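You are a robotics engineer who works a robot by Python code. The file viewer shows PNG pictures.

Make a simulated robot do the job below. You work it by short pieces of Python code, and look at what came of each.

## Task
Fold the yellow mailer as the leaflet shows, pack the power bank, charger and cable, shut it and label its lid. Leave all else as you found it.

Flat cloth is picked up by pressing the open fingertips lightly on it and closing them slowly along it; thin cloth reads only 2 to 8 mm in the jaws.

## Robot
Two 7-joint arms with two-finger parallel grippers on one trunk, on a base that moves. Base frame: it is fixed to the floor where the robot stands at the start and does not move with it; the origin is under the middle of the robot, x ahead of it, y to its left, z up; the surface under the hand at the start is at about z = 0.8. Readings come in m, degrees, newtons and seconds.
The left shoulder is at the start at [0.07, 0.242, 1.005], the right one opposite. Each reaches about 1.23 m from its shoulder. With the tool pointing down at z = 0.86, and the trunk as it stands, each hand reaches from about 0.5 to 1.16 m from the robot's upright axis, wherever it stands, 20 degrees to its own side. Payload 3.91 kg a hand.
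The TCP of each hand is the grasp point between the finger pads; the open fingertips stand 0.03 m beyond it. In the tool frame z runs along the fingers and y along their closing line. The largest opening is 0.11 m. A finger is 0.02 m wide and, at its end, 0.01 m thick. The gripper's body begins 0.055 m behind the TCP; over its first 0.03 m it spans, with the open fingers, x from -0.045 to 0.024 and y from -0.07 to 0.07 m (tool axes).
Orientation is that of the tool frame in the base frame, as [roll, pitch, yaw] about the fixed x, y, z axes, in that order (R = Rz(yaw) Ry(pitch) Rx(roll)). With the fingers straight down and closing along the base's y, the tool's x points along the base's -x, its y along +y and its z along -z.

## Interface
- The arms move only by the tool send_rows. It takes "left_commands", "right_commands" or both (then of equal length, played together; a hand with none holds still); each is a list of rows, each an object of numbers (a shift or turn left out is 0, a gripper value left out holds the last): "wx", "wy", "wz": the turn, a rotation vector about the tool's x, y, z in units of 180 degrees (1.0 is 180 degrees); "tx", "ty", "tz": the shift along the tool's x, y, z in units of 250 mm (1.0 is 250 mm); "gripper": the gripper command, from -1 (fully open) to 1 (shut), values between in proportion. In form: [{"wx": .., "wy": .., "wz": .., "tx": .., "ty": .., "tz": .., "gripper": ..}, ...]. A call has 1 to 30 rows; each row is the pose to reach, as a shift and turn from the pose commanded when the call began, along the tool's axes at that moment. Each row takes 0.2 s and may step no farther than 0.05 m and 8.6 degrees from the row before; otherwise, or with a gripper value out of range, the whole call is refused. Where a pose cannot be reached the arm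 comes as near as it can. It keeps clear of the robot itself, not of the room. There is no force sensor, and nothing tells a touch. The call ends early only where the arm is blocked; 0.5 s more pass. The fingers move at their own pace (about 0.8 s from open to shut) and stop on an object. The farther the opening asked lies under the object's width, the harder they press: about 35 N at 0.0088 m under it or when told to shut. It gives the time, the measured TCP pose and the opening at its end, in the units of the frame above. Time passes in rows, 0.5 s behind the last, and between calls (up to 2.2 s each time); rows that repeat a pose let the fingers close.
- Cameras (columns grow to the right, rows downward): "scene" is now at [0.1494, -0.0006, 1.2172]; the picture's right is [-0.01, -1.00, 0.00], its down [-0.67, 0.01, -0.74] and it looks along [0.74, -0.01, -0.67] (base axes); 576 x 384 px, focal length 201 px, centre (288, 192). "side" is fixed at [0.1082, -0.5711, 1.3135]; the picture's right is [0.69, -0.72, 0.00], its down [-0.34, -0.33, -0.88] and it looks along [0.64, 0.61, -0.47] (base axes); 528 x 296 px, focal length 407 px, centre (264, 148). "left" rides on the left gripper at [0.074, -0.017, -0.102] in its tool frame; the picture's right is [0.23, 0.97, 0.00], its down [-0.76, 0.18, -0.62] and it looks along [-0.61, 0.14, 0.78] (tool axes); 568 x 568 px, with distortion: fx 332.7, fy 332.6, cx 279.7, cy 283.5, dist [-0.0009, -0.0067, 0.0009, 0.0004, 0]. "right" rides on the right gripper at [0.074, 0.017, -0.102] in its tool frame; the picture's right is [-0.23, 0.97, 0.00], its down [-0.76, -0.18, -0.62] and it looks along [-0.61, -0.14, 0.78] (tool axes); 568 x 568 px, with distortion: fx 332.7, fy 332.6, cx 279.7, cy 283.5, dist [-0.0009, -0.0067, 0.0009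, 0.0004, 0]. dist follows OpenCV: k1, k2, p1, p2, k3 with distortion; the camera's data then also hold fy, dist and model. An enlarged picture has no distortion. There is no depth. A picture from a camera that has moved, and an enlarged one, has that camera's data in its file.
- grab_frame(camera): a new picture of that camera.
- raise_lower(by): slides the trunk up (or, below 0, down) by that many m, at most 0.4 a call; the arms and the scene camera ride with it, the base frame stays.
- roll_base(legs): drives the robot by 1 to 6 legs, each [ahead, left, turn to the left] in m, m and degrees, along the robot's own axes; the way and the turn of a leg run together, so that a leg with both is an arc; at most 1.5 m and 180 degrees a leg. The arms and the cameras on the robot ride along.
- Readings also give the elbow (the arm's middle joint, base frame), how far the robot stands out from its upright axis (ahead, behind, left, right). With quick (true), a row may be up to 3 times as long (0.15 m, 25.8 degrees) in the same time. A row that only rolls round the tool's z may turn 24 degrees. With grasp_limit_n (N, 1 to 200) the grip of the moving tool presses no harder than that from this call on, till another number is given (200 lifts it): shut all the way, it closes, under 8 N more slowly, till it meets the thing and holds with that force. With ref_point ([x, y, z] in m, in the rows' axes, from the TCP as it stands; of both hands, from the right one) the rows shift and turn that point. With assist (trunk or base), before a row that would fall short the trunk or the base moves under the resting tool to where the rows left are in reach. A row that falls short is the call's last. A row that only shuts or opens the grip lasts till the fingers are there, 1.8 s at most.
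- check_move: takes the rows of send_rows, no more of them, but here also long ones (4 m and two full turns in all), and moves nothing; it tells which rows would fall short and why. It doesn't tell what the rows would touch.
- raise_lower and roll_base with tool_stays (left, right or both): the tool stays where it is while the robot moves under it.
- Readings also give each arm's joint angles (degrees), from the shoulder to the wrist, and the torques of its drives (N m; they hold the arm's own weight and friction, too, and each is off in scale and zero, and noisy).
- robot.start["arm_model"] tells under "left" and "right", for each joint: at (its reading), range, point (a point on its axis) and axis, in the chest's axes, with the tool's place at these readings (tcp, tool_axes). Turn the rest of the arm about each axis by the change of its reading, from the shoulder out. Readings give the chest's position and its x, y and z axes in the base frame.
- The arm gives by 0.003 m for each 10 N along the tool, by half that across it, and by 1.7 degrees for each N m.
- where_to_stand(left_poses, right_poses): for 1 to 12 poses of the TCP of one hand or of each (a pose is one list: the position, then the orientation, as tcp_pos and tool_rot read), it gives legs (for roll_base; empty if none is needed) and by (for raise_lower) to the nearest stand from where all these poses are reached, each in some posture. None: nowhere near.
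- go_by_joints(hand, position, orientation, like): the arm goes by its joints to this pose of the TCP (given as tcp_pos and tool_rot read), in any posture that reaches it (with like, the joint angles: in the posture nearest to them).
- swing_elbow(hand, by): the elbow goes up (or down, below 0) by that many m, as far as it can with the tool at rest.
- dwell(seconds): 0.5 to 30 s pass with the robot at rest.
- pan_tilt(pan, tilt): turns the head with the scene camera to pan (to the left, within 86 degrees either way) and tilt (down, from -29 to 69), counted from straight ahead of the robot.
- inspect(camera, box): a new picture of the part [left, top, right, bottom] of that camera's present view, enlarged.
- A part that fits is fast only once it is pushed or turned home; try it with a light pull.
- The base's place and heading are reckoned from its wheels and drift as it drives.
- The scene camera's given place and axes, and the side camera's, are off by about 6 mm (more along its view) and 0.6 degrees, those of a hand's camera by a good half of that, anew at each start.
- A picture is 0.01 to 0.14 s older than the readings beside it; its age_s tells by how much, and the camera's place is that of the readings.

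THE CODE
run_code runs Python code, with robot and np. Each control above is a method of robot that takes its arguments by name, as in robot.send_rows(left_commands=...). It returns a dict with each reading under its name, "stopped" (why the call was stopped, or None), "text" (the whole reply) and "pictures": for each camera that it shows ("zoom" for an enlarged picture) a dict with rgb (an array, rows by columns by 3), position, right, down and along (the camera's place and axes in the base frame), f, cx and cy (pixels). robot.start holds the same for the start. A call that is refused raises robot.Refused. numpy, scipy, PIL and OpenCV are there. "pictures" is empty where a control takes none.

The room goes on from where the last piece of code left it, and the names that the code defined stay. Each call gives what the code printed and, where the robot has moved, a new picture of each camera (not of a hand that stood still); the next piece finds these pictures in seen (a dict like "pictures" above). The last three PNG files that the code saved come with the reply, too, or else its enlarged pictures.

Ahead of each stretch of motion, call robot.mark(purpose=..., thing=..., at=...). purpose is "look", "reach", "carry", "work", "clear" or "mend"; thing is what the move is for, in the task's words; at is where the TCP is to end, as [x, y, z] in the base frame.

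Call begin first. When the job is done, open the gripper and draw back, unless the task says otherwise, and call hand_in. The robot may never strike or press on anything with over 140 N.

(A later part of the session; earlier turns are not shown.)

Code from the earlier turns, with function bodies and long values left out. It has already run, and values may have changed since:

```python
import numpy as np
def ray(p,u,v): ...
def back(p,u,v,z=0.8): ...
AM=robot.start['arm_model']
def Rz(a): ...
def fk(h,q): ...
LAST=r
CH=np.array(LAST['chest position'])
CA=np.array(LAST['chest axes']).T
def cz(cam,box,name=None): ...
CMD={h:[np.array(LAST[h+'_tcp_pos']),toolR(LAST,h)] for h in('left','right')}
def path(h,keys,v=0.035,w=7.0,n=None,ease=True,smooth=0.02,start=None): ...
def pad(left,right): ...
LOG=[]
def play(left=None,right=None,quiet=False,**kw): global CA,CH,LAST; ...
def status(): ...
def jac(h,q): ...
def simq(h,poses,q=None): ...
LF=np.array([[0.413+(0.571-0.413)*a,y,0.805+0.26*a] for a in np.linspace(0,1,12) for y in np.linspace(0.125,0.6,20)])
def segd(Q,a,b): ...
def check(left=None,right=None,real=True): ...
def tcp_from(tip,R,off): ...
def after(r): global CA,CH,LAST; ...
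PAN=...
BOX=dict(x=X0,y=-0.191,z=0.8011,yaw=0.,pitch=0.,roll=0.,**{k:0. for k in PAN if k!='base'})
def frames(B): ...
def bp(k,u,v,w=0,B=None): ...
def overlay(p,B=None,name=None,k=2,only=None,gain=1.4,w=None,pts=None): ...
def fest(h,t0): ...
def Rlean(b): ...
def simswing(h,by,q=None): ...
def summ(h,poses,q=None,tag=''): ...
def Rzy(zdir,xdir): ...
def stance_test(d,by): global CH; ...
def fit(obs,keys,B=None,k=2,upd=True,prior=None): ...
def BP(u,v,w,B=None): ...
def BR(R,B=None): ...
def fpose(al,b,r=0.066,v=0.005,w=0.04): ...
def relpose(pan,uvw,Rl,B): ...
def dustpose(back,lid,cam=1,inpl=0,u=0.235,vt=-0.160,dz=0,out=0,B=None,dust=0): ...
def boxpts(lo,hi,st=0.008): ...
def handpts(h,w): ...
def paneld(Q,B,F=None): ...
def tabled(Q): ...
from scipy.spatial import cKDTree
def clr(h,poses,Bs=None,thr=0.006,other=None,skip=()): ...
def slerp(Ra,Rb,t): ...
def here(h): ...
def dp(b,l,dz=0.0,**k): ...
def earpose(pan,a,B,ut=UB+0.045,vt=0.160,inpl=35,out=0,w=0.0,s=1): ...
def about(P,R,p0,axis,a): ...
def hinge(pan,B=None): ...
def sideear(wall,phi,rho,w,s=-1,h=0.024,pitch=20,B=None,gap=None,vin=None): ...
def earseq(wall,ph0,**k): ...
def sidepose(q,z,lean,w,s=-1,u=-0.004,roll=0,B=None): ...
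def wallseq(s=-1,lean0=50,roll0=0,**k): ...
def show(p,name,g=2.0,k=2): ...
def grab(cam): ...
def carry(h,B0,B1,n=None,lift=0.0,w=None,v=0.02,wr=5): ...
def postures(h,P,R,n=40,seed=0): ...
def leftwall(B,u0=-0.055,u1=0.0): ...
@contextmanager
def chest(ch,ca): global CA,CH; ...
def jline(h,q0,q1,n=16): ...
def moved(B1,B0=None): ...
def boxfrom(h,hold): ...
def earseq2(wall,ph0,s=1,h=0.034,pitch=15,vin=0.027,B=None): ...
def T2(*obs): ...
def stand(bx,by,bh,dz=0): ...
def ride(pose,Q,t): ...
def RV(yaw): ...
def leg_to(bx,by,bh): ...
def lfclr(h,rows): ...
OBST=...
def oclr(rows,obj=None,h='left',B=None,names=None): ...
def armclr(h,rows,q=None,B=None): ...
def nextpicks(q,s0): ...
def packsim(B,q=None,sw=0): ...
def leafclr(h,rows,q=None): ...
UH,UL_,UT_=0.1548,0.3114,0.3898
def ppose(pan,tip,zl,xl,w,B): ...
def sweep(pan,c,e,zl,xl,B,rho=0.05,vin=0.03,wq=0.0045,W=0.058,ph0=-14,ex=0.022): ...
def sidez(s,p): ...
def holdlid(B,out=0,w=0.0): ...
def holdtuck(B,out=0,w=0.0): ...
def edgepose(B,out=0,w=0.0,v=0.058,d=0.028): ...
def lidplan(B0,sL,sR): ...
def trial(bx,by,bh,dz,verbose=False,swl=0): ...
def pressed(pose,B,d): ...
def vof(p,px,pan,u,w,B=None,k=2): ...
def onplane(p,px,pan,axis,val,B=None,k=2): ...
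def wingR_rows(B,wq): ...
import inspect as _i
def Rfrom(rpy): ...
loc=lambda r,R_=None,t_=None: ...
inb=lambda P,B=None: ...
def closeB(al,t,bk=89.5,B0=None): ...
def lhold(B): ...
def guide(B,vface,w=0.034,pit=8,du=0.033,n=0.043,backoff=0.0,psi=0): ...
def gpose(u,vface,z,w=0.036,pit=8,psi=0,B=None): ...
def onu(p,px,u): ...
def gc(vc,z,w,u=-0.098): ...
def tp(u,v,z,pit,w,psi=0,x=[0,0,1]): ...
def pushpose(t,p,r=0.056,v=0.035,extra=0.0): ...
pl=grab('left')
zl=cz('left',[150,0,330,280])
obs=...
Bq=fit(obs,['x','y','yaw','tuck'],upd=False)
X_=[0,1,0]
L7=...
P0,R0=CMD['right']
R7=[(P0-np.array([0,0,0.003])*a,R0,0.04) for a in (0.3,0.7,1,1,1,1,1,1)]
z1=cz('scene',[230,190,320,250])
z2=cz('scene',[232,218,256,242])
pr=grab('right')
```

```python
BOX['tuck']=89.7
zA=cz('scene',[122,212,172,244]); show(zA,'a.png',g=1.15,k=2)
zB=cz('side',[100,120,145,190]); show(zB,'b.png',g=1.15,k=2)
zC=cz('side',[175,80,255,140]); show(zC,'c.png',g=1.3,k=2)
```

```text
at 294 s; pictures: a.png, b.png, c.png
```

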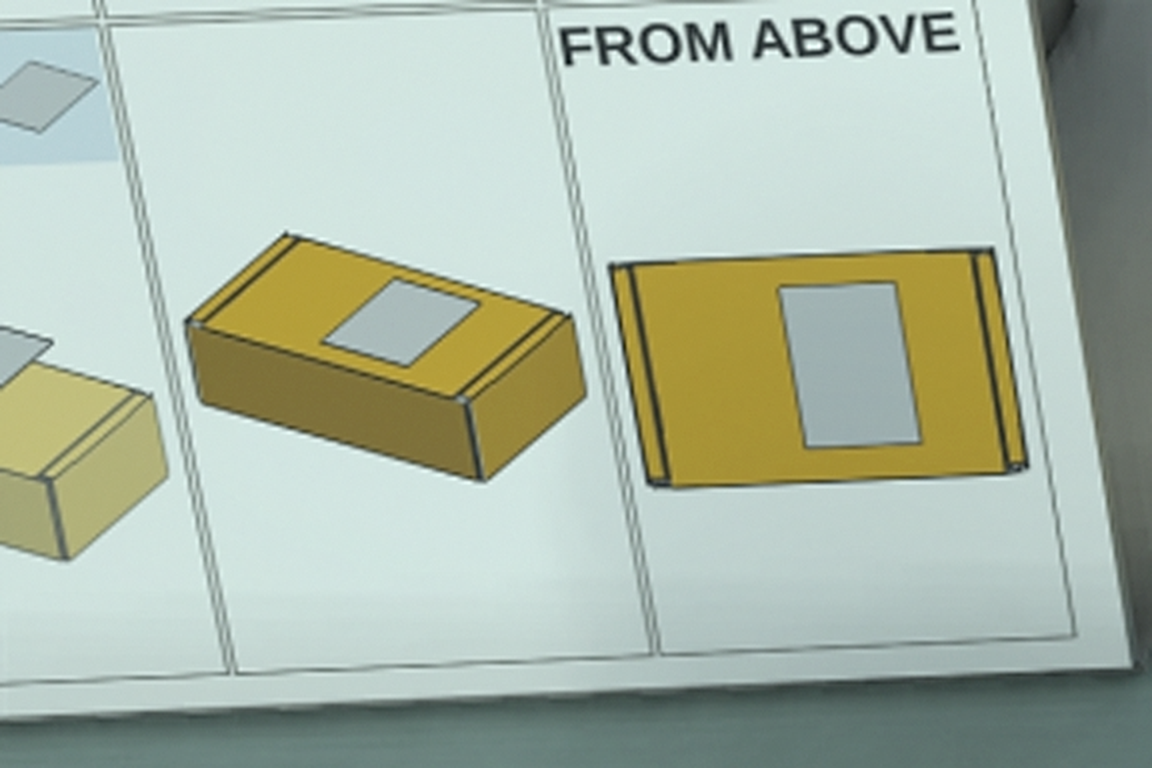

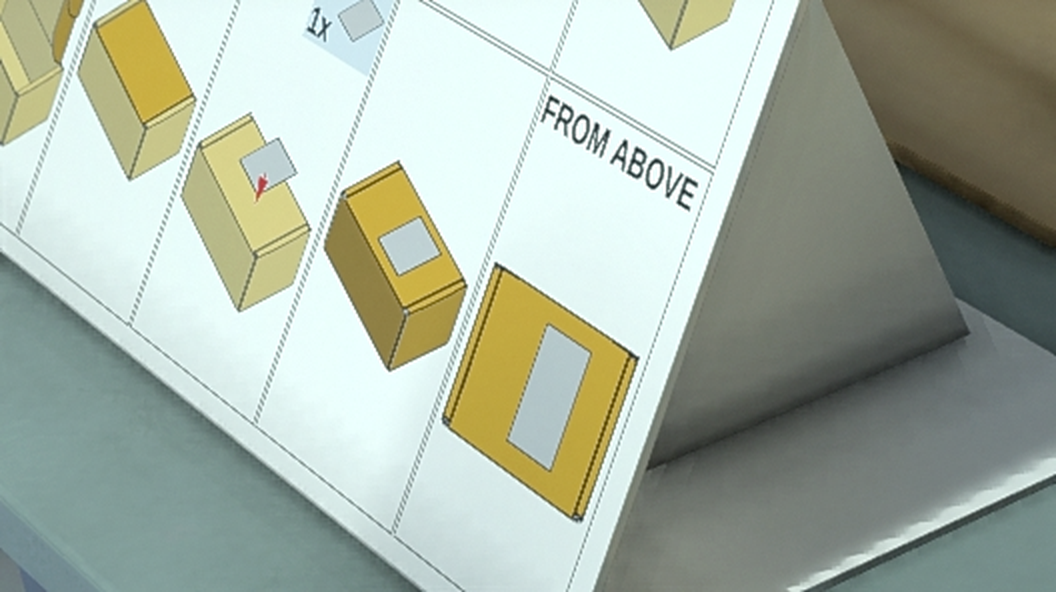

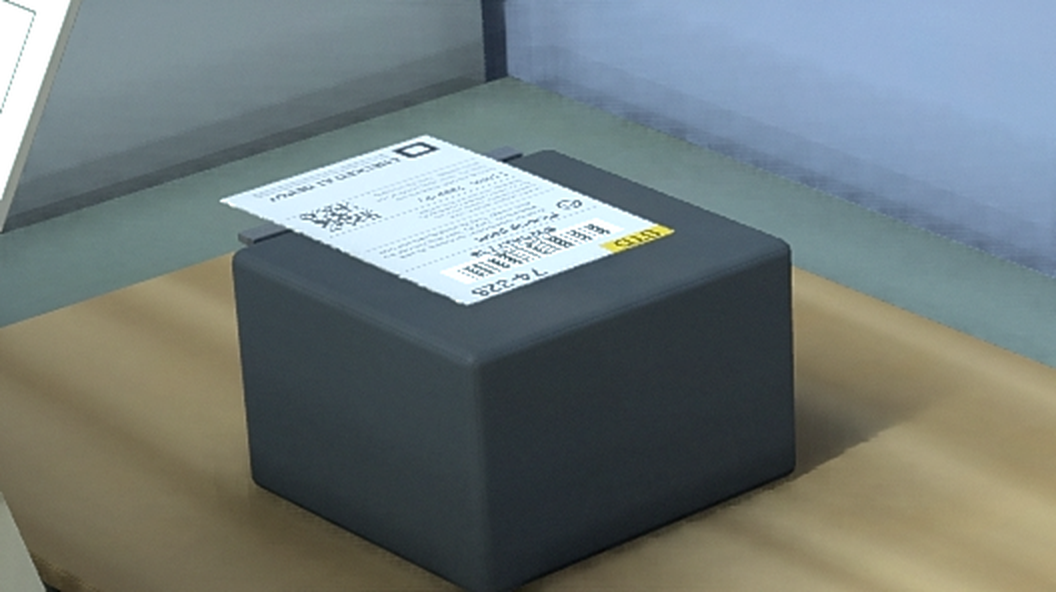

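```python
zA=cz('scene',[0,60,240,300]); show(zA,'a.png',g=1.8,k=2)
zB=cz('side',[0,0,264,200]); show(zB,'b.png',g=1.6,k=2)
print(zA['rgb'].shape,zB['rgb'].shape)
print(OBST); print(LF); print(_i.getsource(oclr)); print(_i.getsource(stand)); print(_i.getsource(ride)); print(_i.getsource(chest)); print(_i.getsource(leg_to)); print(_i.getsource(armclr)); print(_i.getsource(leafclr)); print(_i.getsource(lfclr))
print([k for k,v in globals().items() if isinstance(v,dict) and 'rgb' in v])
```

```text
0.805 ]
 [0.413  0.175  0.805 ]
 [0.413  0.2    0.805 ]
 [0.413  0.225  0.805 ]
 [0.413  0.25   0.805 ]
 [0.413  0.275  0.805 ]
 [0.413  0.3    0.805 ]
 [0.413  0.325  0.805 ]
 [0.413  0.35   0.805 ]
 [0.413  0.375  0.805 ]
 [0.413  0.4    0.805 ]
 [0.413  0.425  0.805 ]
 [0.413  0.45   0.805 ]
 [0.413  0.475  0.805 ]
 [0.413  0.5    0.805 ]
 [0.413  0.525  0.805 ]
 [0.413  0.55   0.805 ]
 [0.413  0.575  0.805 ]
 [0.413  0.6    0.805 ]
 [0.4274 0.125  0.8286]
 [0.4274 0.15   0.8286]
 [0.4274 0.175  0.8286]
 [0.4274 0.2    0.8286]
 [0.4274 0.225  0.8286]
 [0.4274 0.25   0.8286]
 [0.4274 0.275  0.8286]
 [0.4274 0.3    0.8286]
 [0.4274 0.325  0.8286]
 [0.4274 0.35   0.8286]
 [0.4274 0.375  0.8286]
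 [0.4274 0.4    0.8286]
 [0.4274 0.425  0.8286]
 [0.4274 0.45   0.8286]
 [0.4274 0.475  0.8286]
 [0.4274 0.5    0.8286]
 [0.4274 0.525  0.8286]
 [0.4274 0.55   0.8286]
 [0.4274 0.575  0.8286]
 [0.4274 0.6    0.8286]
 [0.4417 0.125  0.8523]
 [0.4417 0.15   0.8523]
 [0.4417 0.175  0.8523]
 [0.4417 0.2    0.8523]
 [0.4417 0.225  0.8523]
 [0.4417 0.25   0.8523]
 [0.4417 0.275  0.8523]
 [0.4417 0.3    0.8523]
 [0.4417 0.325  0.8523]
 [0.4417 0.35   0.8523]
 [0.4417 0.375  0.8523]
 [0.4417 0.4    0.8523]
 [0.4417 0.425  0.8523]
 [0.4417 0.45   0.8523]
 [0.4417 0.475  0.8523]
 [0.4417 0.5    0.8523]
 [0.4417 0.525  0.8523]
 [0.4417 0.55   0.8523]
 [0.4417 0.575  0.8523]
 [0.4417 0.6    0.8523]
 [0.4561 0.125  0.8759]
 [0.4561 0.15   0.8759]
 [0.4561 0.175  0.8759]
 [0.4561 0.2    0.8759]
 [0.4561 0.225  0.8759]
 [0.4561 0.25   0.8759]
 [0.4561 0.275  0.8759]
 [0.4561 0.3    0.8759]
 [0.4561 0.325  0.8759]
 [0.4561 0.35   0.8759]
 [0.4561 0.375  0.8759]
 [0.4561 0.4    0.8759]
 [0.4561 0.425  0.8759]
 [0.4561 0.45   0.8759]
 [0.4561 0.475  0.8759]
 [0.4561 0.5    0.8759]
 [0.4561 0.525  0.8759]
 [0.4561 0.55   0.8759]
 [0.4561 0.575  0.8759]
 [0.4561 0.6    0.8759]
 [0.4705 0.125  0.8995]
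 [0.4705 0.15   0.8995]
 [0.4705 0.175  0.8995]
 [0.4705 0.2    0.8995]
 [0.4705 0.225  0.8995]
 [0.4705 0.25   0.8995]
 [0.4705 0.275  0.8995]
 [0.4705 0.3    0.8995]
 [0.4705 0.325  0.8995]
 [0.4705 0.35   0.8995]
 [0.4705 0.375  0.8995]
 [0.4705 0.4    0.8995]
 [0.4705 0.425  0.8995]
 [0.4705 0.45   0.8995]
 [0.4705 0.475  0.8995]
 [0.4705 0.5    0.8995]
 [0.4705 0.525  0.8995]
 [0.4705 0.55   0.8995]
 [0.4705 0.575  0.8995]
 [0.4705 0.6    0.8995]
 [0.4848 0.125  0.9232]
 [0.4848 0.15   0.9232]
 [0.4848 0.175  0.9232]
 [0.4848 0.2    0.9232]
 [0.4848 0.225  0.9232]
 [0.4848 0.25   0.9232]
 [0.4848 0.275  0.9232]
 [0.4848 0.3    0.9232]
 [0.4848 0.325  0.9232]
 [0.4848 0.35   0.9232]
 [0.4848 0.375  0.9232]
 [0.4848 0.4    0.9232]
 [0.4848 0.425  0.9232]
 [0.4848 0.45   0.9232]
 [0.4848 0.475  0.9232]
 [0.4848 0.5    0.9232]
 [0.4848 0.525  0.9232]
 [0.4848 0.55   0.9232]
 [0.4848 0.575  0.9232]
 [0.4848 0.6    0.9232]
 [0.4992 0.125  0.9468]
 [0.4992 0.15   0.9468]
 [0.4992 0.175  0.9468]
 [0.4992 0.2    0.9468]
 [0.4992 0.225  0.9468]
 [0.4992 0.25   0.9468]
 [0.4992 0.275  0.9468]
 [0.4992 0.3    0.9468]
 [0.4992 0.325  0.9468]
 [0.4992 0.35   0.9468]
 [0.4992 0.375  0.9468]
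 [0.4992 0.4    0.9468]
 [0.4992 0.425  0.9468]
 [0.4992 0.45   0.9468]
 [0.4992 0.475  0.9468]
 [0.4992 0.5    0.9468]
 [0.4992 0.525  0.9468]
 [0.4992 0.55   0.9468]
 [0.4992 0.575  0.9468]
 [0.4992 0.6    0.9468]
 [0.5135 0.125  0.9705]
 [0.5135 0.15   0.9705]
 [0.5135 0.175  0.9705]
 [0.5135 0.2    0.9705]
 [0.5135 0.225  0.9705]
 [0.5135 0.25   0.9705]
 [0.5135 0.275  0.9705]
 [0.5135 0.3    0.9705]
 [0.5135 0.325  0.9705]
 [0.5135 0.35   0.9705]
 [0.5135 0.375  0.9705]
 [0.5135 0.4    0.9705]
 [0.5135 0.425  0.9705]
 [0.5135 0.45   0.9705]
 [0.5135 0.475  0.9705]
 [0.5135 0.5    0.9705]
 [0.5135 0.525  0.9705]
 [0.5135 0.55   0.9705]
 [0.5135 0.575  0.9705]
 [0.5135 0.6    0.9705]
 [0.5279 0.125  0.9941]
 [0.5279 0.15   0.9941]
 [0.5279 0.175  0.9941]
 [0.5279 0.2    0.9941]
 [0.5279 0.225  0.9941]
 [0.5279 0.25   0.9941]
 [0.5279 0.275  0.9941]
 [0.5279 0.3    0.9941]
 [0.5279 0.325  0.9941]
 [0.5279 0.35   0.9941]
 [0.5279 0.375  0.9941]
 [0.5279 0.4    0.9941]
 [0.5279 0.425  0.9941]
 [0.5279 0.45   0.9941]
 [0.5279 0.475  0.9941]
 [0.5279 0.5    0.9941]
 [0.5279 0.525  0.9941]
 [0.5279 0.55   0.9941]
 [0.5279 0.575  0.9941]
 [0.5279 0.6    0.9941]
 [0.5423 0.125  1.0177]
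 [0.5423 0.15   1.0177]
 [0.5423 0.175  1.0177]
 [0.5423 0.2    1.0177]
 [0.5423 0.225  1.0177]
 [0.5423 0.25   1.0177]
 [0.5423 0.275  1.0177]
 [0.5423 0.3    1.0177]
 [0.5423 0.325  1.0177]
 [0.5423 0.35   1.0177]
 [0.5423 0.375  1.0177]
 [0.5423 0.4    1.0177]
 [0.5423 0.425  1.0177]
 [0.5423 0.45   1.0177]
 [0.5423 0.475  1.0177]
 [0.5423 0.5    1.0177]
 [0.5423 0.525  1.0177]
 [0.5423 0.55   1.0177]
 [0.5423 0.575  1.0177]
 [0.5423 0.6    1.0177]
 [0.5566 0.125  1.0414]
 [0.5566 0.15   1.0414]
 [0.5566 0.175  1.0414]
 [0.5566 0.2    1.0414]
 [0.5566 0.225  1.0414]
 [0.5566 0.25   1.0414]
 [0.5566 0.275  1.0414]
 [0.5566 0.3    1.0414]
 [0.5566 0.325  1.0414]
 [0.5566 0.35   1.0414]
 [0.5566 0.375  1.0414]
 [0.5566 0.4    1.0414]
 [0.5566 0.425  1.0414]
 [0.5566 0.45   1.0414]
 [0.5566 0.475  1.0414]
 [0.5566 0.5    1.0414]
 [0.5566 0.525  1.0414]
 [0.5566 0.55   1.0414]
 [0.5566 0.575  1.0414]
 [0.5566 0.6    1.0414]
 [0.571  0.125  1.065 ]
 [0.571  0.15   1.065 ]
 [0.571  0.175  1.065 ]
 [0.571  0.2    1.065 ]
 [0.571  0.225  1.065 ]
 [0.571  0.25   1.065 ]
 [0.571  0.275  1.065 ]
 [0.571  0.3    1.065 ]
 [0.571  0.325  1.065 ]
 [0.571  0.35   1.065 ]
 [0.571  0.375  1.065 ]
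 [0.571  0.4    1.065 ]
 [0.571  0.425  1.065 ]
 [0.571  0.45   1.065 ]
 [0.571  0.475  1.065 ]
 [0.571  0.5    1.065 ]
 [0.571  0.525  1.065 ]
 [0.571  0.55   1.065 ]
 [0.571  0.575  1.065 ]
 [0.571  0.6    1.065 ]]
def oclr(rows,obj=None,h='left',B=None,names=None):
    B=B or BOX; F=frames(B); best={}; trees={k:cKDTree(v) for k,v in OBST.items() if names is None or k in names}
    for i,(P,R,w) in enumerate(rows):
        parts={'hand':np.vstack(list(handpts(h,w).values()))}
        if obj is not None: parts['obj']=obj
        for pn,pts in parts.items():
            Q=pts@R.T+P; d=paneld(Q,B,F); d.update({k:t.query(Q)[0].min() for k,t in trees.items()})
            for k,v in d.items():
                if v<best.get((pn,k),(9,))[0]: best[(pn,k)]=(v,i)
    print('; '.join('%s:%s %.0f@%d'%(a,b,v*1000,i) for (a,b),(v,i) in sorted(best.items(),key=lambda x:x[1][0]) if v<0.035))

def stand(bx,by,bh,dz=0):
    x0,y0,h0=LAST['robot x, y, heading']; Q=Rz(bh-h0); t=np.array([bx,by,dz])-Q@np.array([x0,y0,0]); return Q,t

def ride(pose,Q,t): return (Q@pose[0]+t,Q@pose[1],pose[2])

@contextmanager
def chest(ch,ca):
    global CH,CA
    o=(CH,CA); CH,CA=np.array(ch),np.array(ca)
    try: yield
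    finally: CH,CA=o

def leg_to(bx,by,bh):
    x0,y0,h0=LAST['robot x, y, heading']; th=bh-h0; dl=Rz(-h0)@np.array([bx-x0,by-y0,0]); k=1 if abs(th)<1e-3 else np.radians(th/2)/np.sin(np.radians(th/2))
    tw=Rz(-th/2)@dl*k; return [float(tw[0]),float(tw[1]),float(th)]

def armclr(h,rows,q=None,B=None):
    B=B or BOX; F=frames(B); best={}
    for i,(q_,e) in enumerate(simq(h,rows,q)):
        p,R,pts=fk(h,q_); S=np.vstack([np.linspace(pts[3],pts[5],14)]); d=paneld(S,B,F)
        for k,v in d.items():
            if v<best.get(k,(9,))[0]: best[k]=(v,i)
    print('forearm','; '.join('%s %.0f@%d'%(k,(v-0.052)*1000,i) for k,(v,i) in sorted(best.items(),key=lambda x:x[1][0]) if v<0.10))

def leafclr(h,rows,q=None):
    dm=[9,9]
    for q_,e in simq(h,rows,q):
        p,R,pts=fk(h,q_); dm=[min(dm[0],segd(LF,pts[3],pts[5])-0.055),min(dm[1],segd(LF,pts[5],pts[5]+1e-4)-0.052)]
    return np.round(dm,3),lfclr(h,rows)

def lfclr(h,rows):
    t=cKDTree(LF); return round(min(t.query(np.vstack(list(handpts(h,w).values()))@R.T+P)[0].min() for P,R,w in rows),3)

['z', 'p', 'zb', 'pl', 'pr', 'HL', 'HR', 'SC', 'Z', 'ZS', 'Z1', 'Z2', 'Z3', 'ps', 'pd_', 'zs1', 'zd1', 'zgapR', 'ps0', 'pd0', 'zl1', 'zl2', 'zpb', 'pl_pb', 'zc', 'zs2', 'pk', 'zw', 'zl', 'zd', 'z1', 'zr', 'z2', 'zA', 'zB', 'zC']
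at 294 s; pictures: a.png, b.png
```

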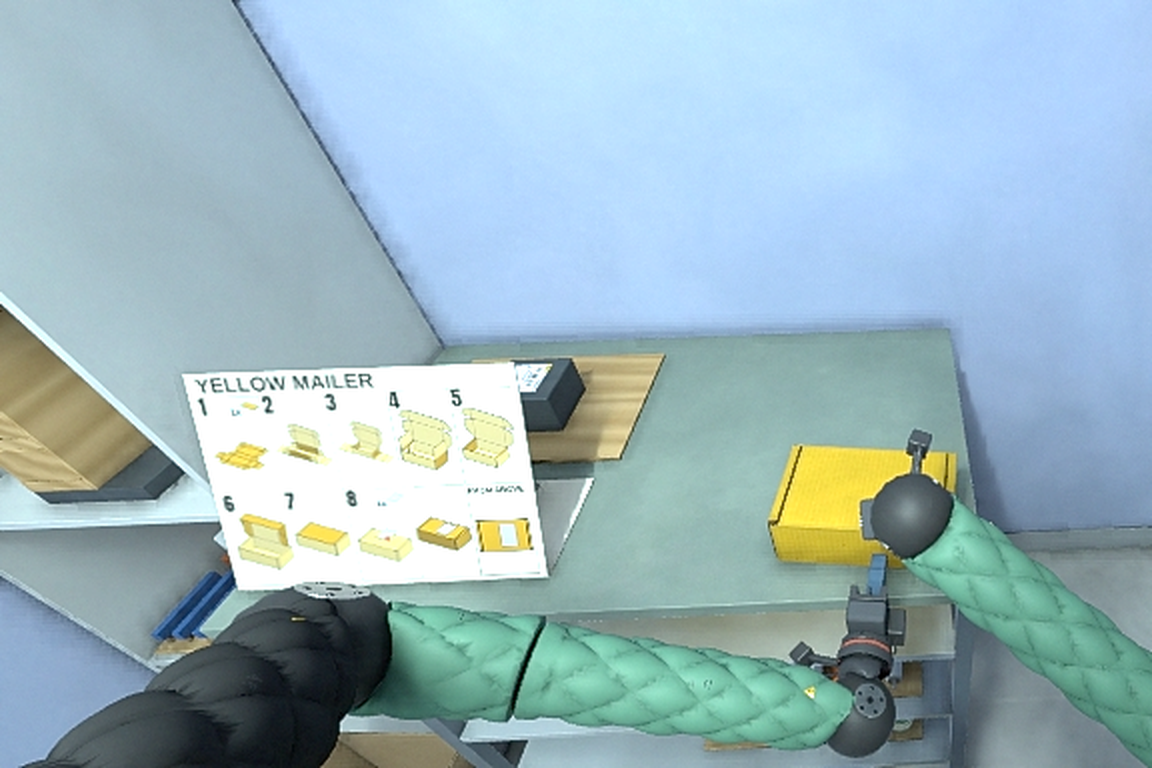

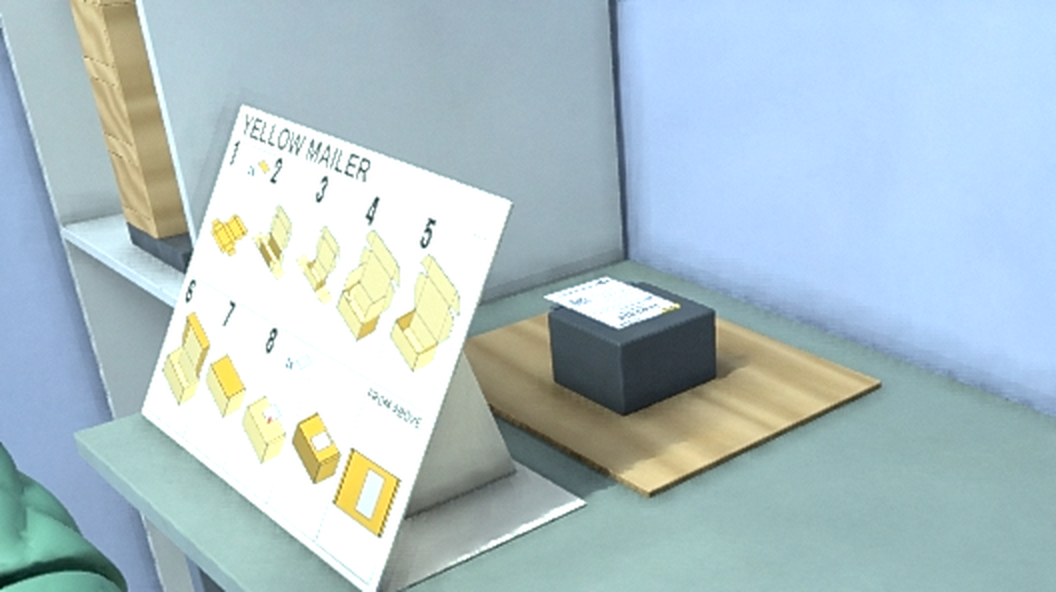

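```python
def vline(*obs):
    A=[];b=[]
    for p,px in obs:
        o,d=ray(p,px[0]/2,px[1]/2); n=np.array([-d[1],d[0]]); n/=np.linalg.norm(n); A.append(n); b.append(n@o[:2])
    return np.linalg.lstsq(np.array(A),np.array(b),rcond=None)[0]
print('front edge',vline((zA,(2,293)),(zA,(205,478)),(zB,(143,0)),(zB,(193,250))))
print('back edge',vline((zA,(232,0)),(zA,(440,343)),(zB,(609,0)),(zB,(623,250))))
print('table BL',back(zA,443/2,346/2),back(zB,628/2,261/2),'FL',back(zB,76/2,432/2),back(zA,203/2,630/2),'left edge',back(zB,500/2,297/2))
print('leaf TL',T2((zA,183,374),(zB,241,104)),'TR',T2((zA,513,362),(zB,512,203)))
print('leaf base back',back(zA,593/2,479/2),back(zB,585/2,504/2),'strut',back(zB,515/2,470/2))
for n,px in (('lab nearL',(221,199)),('lab farL',(428,136)),('lab farR',(672,231)),('lab nearR',(469,304))): print(n,back(zC,px[0]/2,px[1]/2,0.884))
print('board',back(zB,650/2,490/2,0.806),back(zA,622/2,458/2,0.806),back(zB,881/2,383/2,0.806),back(zA,665/2,354/2,0.806))
print(LAST['robot x, y, heading'],LAST['trunk travel left (down, up)'],CH)
```

```text
front edge [0.4951 0.5386]
back edge [0.9857 0.5354]
table BL [1.0214 0.5621 0.8   ] [1.0108 0.5589 0.8   ] FL [0.362  0.5594 0.8   ] [0.363  0.5488 0.8   ] left edge [0.8269 0.5687 0.8   ]
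leaf TL (array([0.5571, 0.5231, 1.0726]), [0.0024, 0.0024]) TR (array([0.5601, 0.1149, 1.0695]), [0.0022, 0.0022])
leaf base back [0.6111 0.1212 0.8   ] [0.6082 0.1283 0.8   ] strut [0.601  0.2166 0.8   ]
lab nearL [0.7404 0.3528 0.884 ]
lab farL [0.8161 0.3511 0.884 ]
lab farR [0.8165 0.2406 0.884 ]
lab nearR [0.7412 0.2399 0.884 ]
board [0.654  0.0996 0.806 ] [0.6516 0.0843 0.806 ] [0.9491 0.0959 0.806 ] [0.9519 0.0857 0.806 ]
[-0.2985, -0.3819, -2.0] [-0.799, 0.141] [-0.2863 -0.3784  1.3545]
at 294 s; pictures: none, as the robot has not moved
```

```python
p_,R_,pts=fk('left',np.array(LAST['left_joint angles'])); print(np.round(pts,3), np.linalg.norm(pts[3]-pts[1]),np.linalg.norm(pts[5]-pts[3]),np.linalg.norm(p_-pts[5]))
print(AM['left']['range'])
def boxd(Q,lo,hi):
    d=np.maximum(np.array(lo)-Q,Q-np.array(hi)); return np.linalg.norm(np.maximum(d,0),axis=1)+np.minimum(d.max(1),0)
LF2=np.vstack([np.array([[x,y,z] for x,z in np.linspace([0.413,0.805],[0.568,1.072],14) for y in np.linspace(0.115,0.545,18)]),
               np.array([[x,y,z] for x,z in np.linspace([0.61,0.805],[0.53,1.0],8) for y in np.linspace(0.2,0.46,10)])])
LFT=cKDTree(LF2)
def envd(Q):
    return {'cab':boxd(Q,[0.49,0.56,0],[1.05,1.4,2.2]).min(),'wall':(1.02-Q[:,0]).min(),'leaf':LFT.query(Q)[0].min(),'table':boxd(Q,[0.357,-0.486,0.77],[1.02,0.56,0.806]).min(),'block':boxd(Q,[0.72,0.208,0.8],[0.844,0.318,0.883]).min()}
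def armenv(h,q,w=0.02,hand=True):
    p,R,pts=fk(h,q); out={}
    parts=[('up',np.linspace(pts[1],pts[3],8),0.075),('fore',np.linspace(pts[3],pts[5],12)[:7],0.062),('fore',np.linspace(pts[3],pts[5],12)[6:],0.052)]
    if hand: parts.append(('hand',np.vstack([v[::3] for k,v in handpts(h,w).items() if k[0]!='f'])@R.T+p,0))
    for n,Q,rad in parts:
        for k,v in envd(Q).items(): out[n+':'+k]=min(out.get(n+':'+k,9),v-rad)
    return out
def labpose(tip,th,be,cam,w,back=0.0):
    c,s=np.cos(np.radians(th)),np.sin(np.radians(th)); sl=np.array([0,-c,-s]); ex=np.array([1.,0,0]); cb,sb=np.cos(np.radians(be)),np.sin(np.radians(be))
    z=cb*sl+sb*ex; x=(cb*ex-sb*sl)*cam; R=np.c_[x,np.cross(z,x),z]
    return (np.array(tip)-z*(0.03+back),R,w)
rgL=np.array(AM['left']['range'])
def family(h,P,R,q,n=70):
    out=[]; rg=np.array(AM[h]['range'])
    for sg in (1,-1):
        qq=q.copy(); prev=None
        for i in range(n):
            J=jac(h,qq)[2]; nn=np.linalg.svd(J)[2][-1]
            nn=nn*sg*np.sign(nn[2]) if prev is None else nn*np.sign(nn@prev); prev=nn
            qn=qq+nn*6
            if ((qn<rg[:,0])|(qn>rg[:,1])).any(): break
            qq,e=simq(h,[(P,R,0)],qn)[0]
            if e>1e-3: break
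            out.append(qq)
    return [q]+out
import time; t0=time.time()
qref=np.array([100,30,-100,70,20,-80,0.])
for bx,by in ((0,0),(0,-0.12),(-0.08,0)):
    Q,t=stand(bx,by,0,0.135)
    with chest(Q@CH+t,Q@CA):
        for th,be in ((44,0),(40,-20),(35,-28),(40,20),(30,-33)):
            P,R,w=labpose([0.783,0.332,0.885],th,be,-1,0.02)
            best=None
            ps_=postures('left',P,R,n=5)
            for q in ps_[:2]:
                for qq in family('left',P,R,q,25)[::2]:
                    d=armenv('left',qq); mg=np.minimum(qq-rgL[:,0],rgL[:,1]-qq).min(); sc=min(min(v for k,v in d.items() if k[:4]!='hand' and k!='fore:cab'),mg/300)
                    if best is None or sc>best[0]: best=(sc,qq,d,mg)
            if best is None: print(bx,by,th,be,'none'); continue
            print(bx,by,th,be,np.round(best[1]),'mg',round(best[3]),{k:round(v*1000) for k,v in best[2].items() if v<0.06})
print(time.time()-t0)
```

```text
[[-0.22  -0.225  1.355]
 [-0.217 -0.139  1.355]
 [-0.107 -0.052  1.274]
 [ 0.159  0.122  1.064]
 [ 0.186 -0.012  0.974]
 [ 0.188 -0.321  0.831]
 [ 0.242 -0.328  0.832]] 0.5420085300345622 0.5006330563356558 0.1900206759072942
[[-66.0, 170.0], [-23.0, 147.0], [-147.0, 147.0], [2.0, 144.0], [-164.0, 164.0], [-115.0, 115.0], [-172.0, 172.0]]
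0 0 44 0 none
0 0 40 -20 none
0 0 35 -28 [ 48.  35. -61.  47. 116. -99. -12.] mg 16 {'up:cab': -4, 'fore:cab': -23, 'fore:leaf': -7, 'hand:cab': 20}
0 0 40 20 none
0 0 30 -33 none
0 -0.12 44 0 none
0 -0.12 40 -20 none
0 -0.12 35 -28 none
0 -0.12 40 20 none
0 -0.12 30 -33 [  63.   24. -140.   11.    1.  113.  137.] mg 2 {'fore:cab': 16, 'fore:leaf': 42, 'hand:cab': 19}
-0.08 0 44 0 none
-0.08 0 40 -20 [ 61.  30. -90.  34. 136. -88. -19.] mg 27 {'up:cab': 27, 'fore:cab': 9, 'fore:leaf': 29, 'hand:cab': 22}
-0.08 0 35 -28 none
-0.08 0 40 20 none
-0.08 0 30 -33 none
27.864343643188477
at 294 s; pictures: none, as the robot has not moved
```

```python
x0,y0,h0=LAST['robot x, y, heading']; SL=Rz(-h0)@(pts[1]-np.array([x0,y0,0])); print(SL)
def elbows(S,W,n=36):
    a,b=0.542,0.5006; d=np.linalg.norm(W-S)
    if d>a+b-0.012: return []
    e=(W-S)/d; x=(a*a-b*b+d*d)/(2*d); r=np.sqrt(a*a-x*x); up=np.array([0,0,1.])-e*e[2]; up/=np.linalg.norm(up); sd=np.cross(up,e)
    return [(ph,S+e*x+r*(np.cos(np.radians(ph))*up+np.sin(np.radians(ph))*sd)) for ph in np.linspace(-60,100,17)]
def geo(S,P,R):
    W=P-R[:,2]*0.19; out=[]
    for ph,E_ in elbows(S,W):
        f=(W-E_)/np.linalg.norm(W-E_); j6=np.degrees(np.arccos(f@R[:,2])); d={}
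        for n,Q,rad in (('up',np.linspace(S,E_,6),0.075),('fore',np.linspace(E_,W,12)[:7],0.062),('wr',np.linspace(E_,W,12)[6:],0.052)):
            for k,v in envd(Q).items(): d[n+':'+k]=v-rad
        out.append((ph,E_,j6,d))
    return out
for bx,by in ((0,0),(0,-0.12),(-0.05,-0.06),(-0.1,0)):
    S=np.array([bx,by,0.135])+SL
    for th,be in ((48,0),(44,0),(42,15),(42,-15),(40,-22),(35,-30),(30,-36),(36,28)):
        P,R,w=labpose([0.783,0.332,0.885],th,be,-1,0.02)
        g=geo(S,P,R)
        if not g: print(bx,by,th,be,'far'); continue
        g=[(min(min(v for k,v in d.items() if k!='wr:cab'),(115-j6)/300),ph,E_,j6,d) for ph,E_,j6,d in g]; b=max(g,key=lambda a:a[0])
        print(bx,by,th,be,'ph',b[1],'elb',np.round(b[2],2),'j6',round(b[3]),{k:round(v*1000) for k,v in b[4].items() if v<0.06})
```

```text
[0.0725 0.2461 1.3551]
0 0 48 0 ph -40.0 elb [0.61 0.23 1.45] j6 75 {'wr:cab': 29}
0 0 44 0 ph -40.0 elb [0.61 0.24 1.44] j6 79 {'wr:cab': 18}
0 0 42 15 ph -30.0 elb [0.61 0.28 1.47] j6 71 {'wr:cab': 18}
0 0 42 -15 ph -30.0 elb [0.61 0.29 1.42] j6 84 {'wr:cab': 18}
0 0 40 -22 ph -30.0 elb [0.6 0.3 1.4] j6 90 {'wr:cab': 20}
0 0 35 -30 ph -10.0 elb [0.59 0.37 1.37] j6 96 {'wr:cab': 20}
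0 0 30 -36 ph 20.0 elb [0.55 0.43 1.32] j6 103 {'up:cab': 59, 'fore:cab': 39, 'wr:cab': 22, 'wr:wall': 56}
0 0 36 28 ph -30.0 elb [0.61 0.29 1.45] j6 76 {'wr:cab': 19, 'wr:leaf': 48}
0 -0.12 48 0 ph -30.0 elb [0.6  0.25 1.45] j6 73 {'wr:cab': 29}
0 -0.12 44 0 ph -30.0 elb [0.6  0.26 1.44] j6 77 {'wr:cab': 18}
0 -0.12 42 15 ph -40.0 elb [0.6  0.22 1.43] j6 79 {'wr:cab': 18}
0 -0.12 42 -15 ph -20.0 elb [0.58 0.29 1.41] j6 86 {'wr:cab': 18}
0 -0.12 40 -22 ph -10.0 elb [0.57 0.32 1.38] j6 92 {'wr:cab': 20}
0 -0.12 35 -30 ph 30.0 elb [0.52 0.37 1.3 ] j6 103 {'wr:cab': 20}
0 -0.12 30 -36 far
0 -0.12 36 28 ph -40.0 elb [0.6  0.22 1.42] j6 83 {'wr:cab': 19, 'wr:leaf': 45}
-0.05 -0.06 48 0 ph -40.0 elb [0.56 0.23 1.42] j6 78 {'wr:cab': 29}
-0.05 -0.06 44 0 ph -40.0 elb [0.56 0.24 1.41] j6 81 {'wr:cab': 18}
-0.05 -0.06 42 15 ph -30.0 elb [0.56 0.27 1.44] j6 72 {'wr:cab': 18}
-0.05 -0.06 42 -15 ph -20.0 elb [0.54 0.32 1.39] j6 87 {'wr:cab': 18}
-0.05 -0.06 40 -22 ph -10.0 elb [0.52 0.34 1.35] j6 94 {'wr:cab': 20}
-0.05 -0.06 35 -30 far
-0.05 -0.06 30 -36 far
-0.05 -0.06 36 28 ph -30.0 elb [0.55 0.28 1.43] j6 75 {'wr:cab': 19, 'wr:leaf': 37}
-0.1 0 48 0 ph -30.0 elb [0.51 0.29 1.42] j6 72 {'wr:cab': 29}
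-0.1 0 44 0 ph -30.0 elb [0.51 0.3  1.41] j6 76 {'wr:cab': 18}
-0.1 0 42 15 ph -20.0 elb [0.51 0.33 1.45] j6 65 {'wr:cab': 18}
-0.1 0 42 -15 ph -30.0 elb [0.49 0.33 1.34] j6 90 {'wr:cab': 18}
-0.1 0 40 -22 far
-0.1 0 35 -30 far
-0.1 0 30 -36 far
-0.1 0 36 28 ph -20.0 elb [0.51 0.33 1.44] j6 67 {'wr:cab': 19, 'wr:leaf': 28}
at 294 s; pictures: none, as the robot has not moved
```

```python
L8=[tp(-0.085,-0.026,0.0245,0,0.0,x=X_),tp(-0.098,-0.025,0.028,1,0.01,x=X_),tp(-0.112,-0.022,0.038,3,0.02,x=X_),tp(-0.120,-0.018,0.046,5,0.025,x=X_)]
P0,R0=CMD['right']; R8=[(P0+np.array(d),R0,0.04) for d in ([0,0,0.001],[0,0,0.008],[-0.006,-0.006,0.024],[-0.012,-0.014,0.036])]
clr('left',L8,BOX,thr=0.008,other=R8)
robot.mark(purpose="clear",thing="shut yellow mailer",at=[float(x) for x in L8[-1][0]])
r=play(left=L8,right=R8)
z1=cz('scene',[230,190,320,250]); show(z1,'c.png',g=1.3,k=2)
z2=cz('scene',[232,218,256,242]); overlay(z2,dict(BOX,tuck=90.),'b.png',gain=1.3,only=['tuck','outL','lid'])
pr=grab('right'); overlay(pr,dict(BOX,tuck=90.),'a.png',gain=1.3,only=['tuck','outR','lid','brgR'])
```

```text
left 0 f+:front 5; f+:tuck 4; f-:front 6; f-:tuck 4
left P [ 0.3412 -0.3322  0.8496] err mm [-1.  -0.7 -0.1] rot err [-0.3 -0.1  0.2] w 0.0254 q [53.4, 37.2, -109.2, 114.0, -44.0, -84.6, 21.0] elb [0.1467, 0.1457, 1.0753]
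right P [ 0.397  -0.3996  0.9417] err mm [0.4 0.4 1. ] rot err [-0.3 -0.  -0.2] w 0.0404 q [24.3, 18.5, -46.6, 117.1, 2.7, -90.2, -135.0] elb [-0.0021, -0.7793, 0.8899]
t 295.6 chest [-0.2876, -0.3797, 1.3534]
at 296 s; pictures: scene, right, left, side, c.png, b.png, a.png
```

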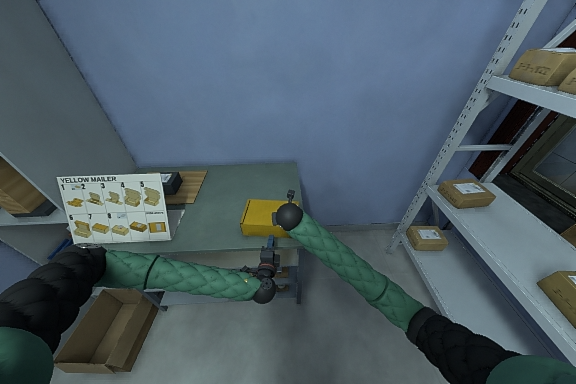

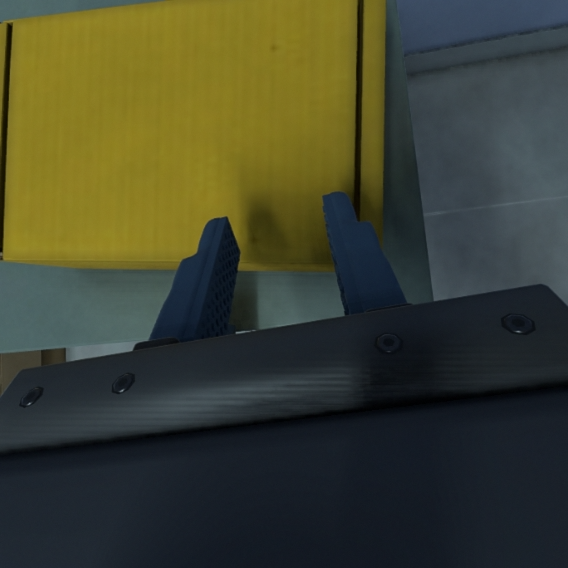

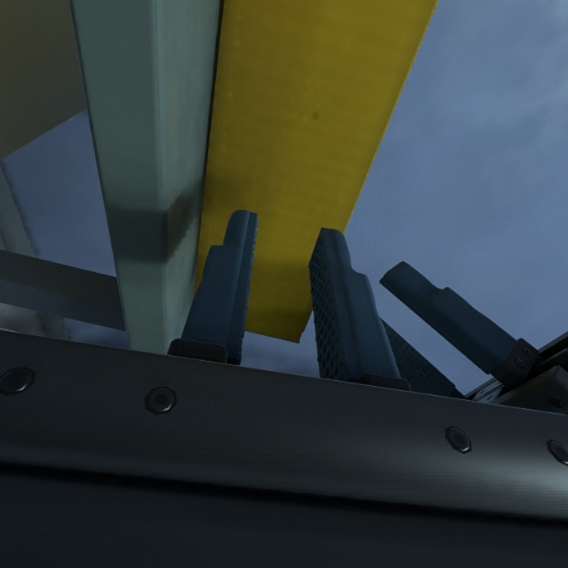

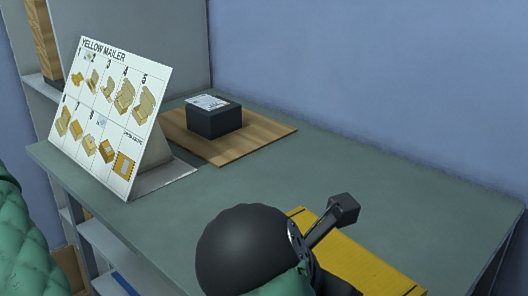

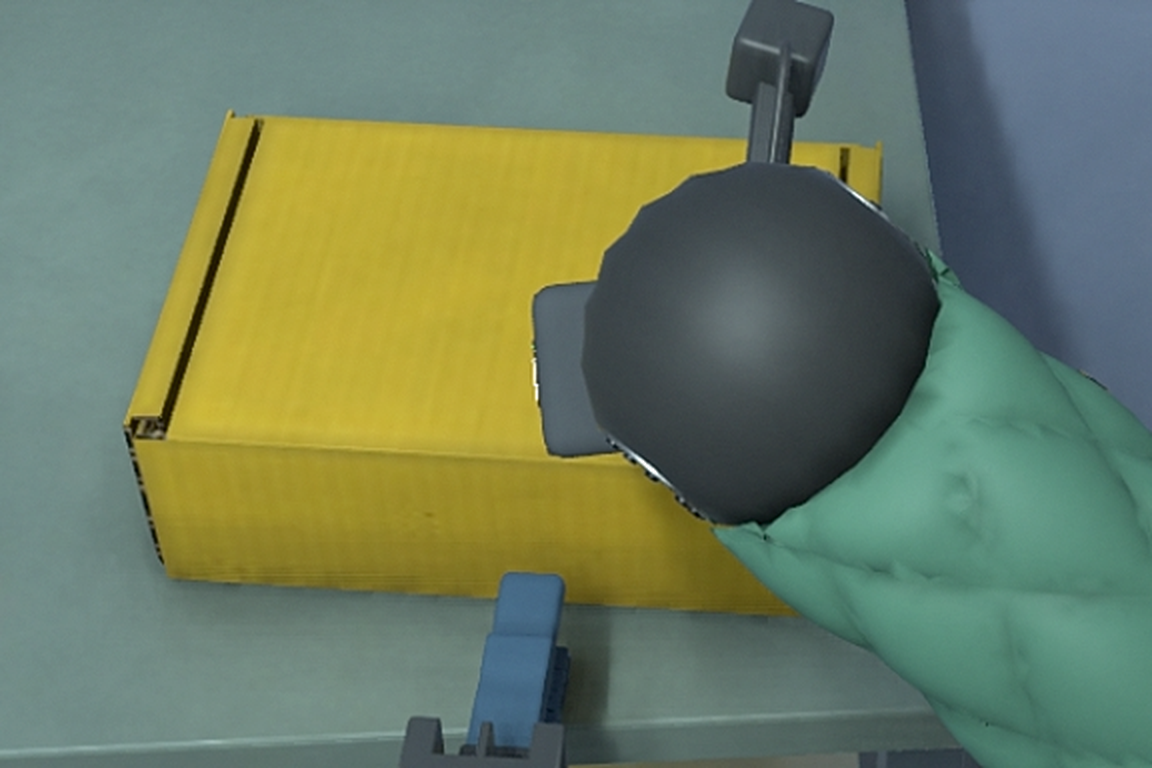

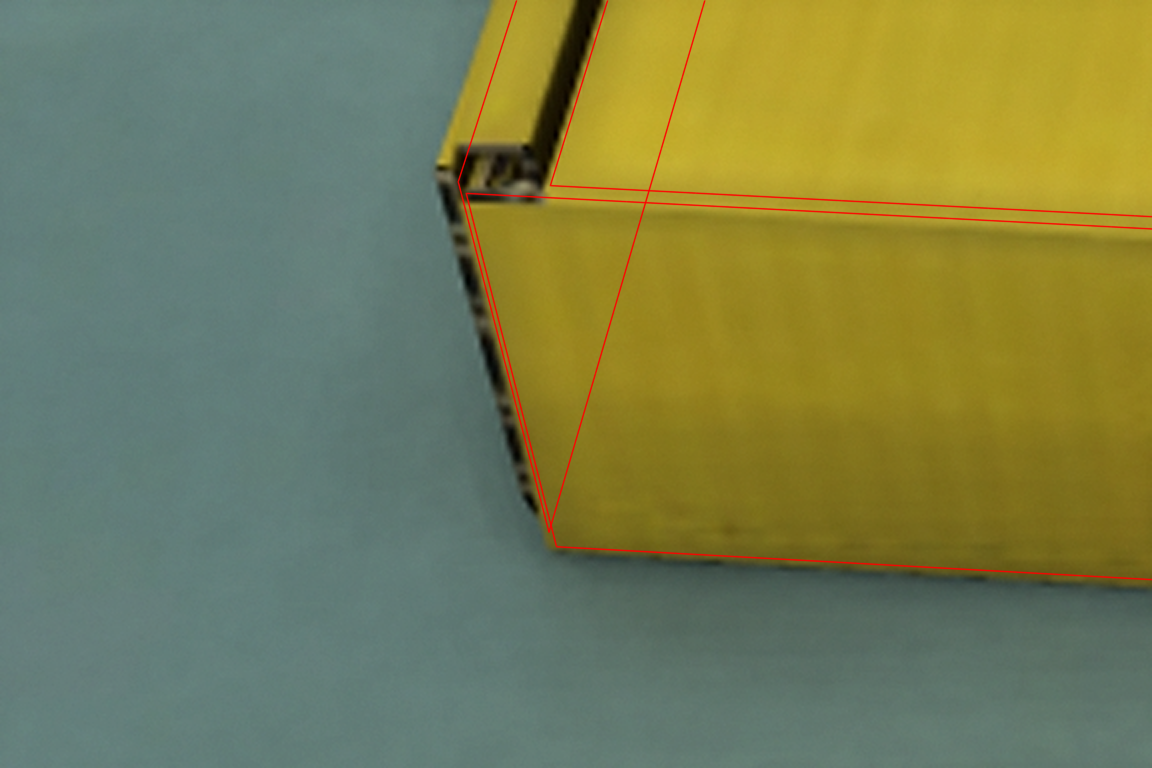

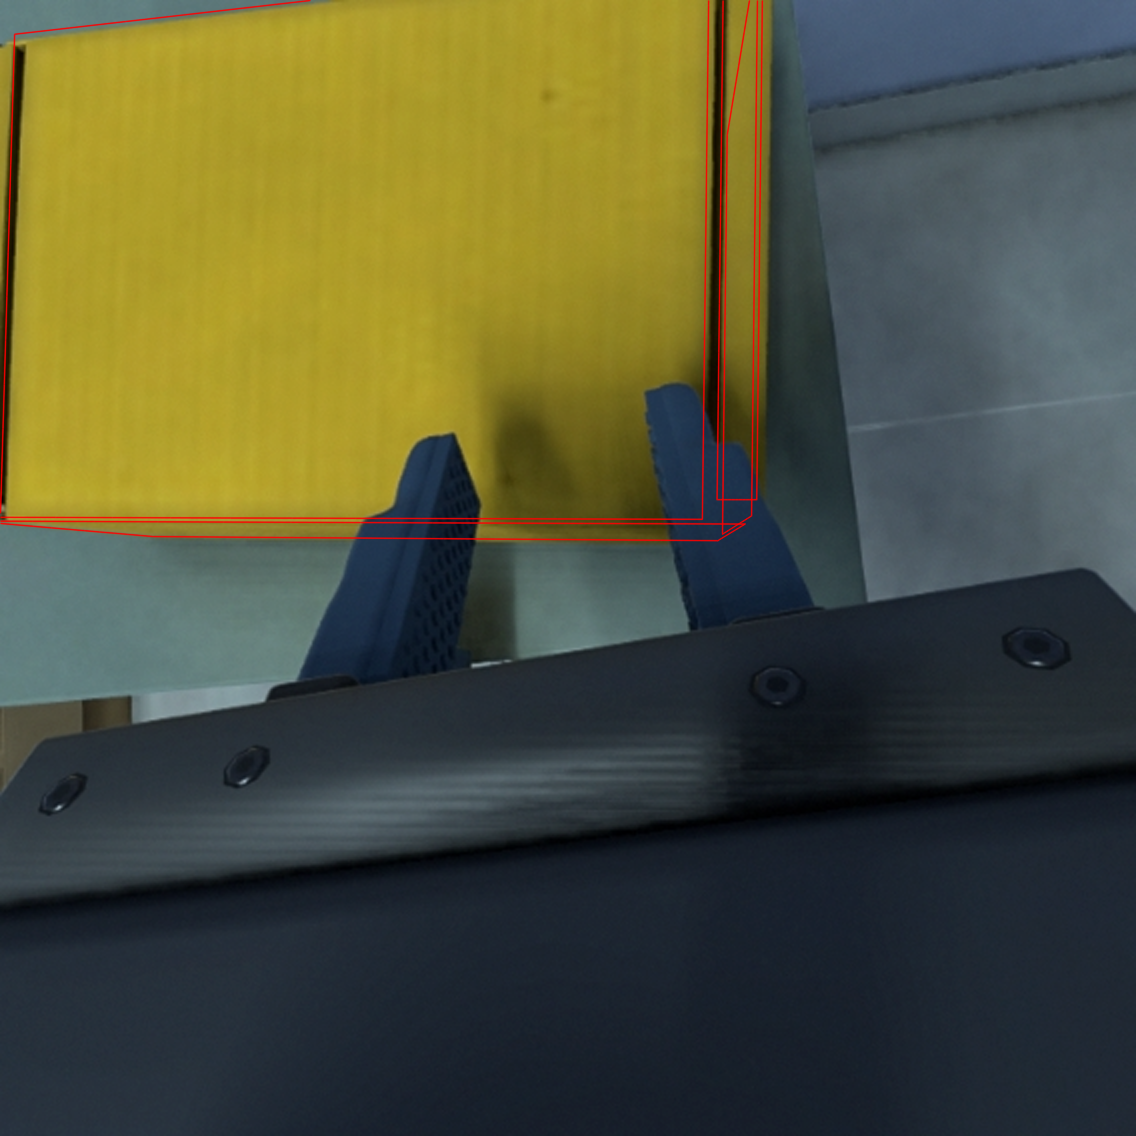

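```python
def unride(pose,Q,t): return (Q.T@(pose[0]-t),Q.T@pose[1],pose[2])
def envrep(h,rows,q=None,thr=0.06,step=1):
    best={}; qs=simq(h,rows,q)
    for i,(q_,e) in list(enumerate(qs))[::step]:
        for k,v in armenv(h,q_,rows[i][2]).items():
            if v<best.get(k,(9,))[0]: best[k]=(v,i)
    Qs=np.array([a for a,e in qs]); rg=np.array(AM[h]['range'])
    print(h,len(rows),'end',np.round(Qs[-1]),'mg',np.round(np.minimum(Qs-rg[:,0],rg[:,1]-Qs).min(0)),'err',round(max(e for a,e in qs),3),'elb',np.round(fk(h,Qs[-1])[2][3],2),'; '.join('%s %.0f@%d'%(k,v*1000,i) for k,(v,i) in sorted(best.items(),key=lambda x:x[1][0]) if v<thr))
    return Qs[-1]
TH_,TIP=44,[0.781,0.332,0.885]
def trial_lab(st,wp,mid=None,swing=0):
    Q,t=stand(*st); WP=labpose(wp,TH_,0,1,0.08); C=unride(WP,Q,t)
    k1=(CMD['left'][0]+np.array([-0.03,0.08,0.10]),slerp(CMD['left'][1],C[1],0.25),0.04) if mid is None else mid
    rows=path('left',[k1,C],v=0.04,w=7.5,smooth=0.03)
    q=envrep('left',rows,step=2)
    if swing: q=simswing('left',swing,q); print('  swung',np.round(q))
    # ride
    worst={}
    x0,y0,h0=LAST['robot x, y, heading']
    for a in np.linspace(0.2,1,5):
        Qa,ta=stand(x0+(st[0]-x0)*a,y0+(st[1]-y0)*a,h0+(st[2]-h0)*a,st[3])
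        with chest(Qa@CH+ta,Qa@CA):
            for k,v in armenv('left',q,0.08).items(): worst[k]=min(worst.get(k,9),v)
    print('  ride',{k:round(v*1000) for k,v in worst.items() if v<0.08})
    with chest(Q@CH+t,Q@CA):
        dn=path('left',[labpose([TIP[0],TIP[1]-0.01,1.02],TH_,0,1,0.08),labpose(TIP,TH_,0,1,0.08)],start=WP,v=0.03,smooth=0.02)
        q2=envrep('left',dn,q,step=2)
    return rows,dn,q,q2
for st in ((0,-0.13,-10,0.135),(0,-0.05,-5,0.135)):
    for wp in ([0.72,0.22,1.12],):
        print(st,wp); o=trial_lab(st,wp)
```

```text
(0, -0.13, -10, 0.135) [0.72, 0.22, 1.12]
left 14 end [ 114.   78. -142.  104.  -36.   46.   -1.] mg [ 56.  62.   5.  15. 121.  34. 152.] err 0.0 elb [-0.06  0.38  1.38] 
  ride {'up:cab': 77, 'fore:cab': -14, 'hand:leaf': 73}
left 12 end [  79.   63. -132.   70.   -9.   52.  -37.] mg [ 57.  70.   5.  42. 129.  63. 135.] err 0.0 elb [0.45 0.52 1.41] fore:cab -39@4; up:cab -16@10; hand:cab 21@10
(0, -0.05, -5, 0.135) [0.72, 0.22, 1.12]
left 14 end [ 110.   63. -142.  105.  -29.   37.   -1.] mg [ 60.  62.   5.  16. 121.  34. 152.] err 0.0 elb [0.06 0.32 1.42] 
  ride {'up:cab': 21, 'fore:cab': -55, 'hand:leaf': 73}
left 12 end [  79.   55. -129.   74.  -13.   46.  -30.] mg [ 61.  78.   6.  40. 136.  69. 142.] err 0.0 elb [0.45 0.58 1.4 ] fore:cab -81@6; up:cab -34@10; hand:cab 21@10
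at 296 s; pictures: none, as the robot has not moved
```

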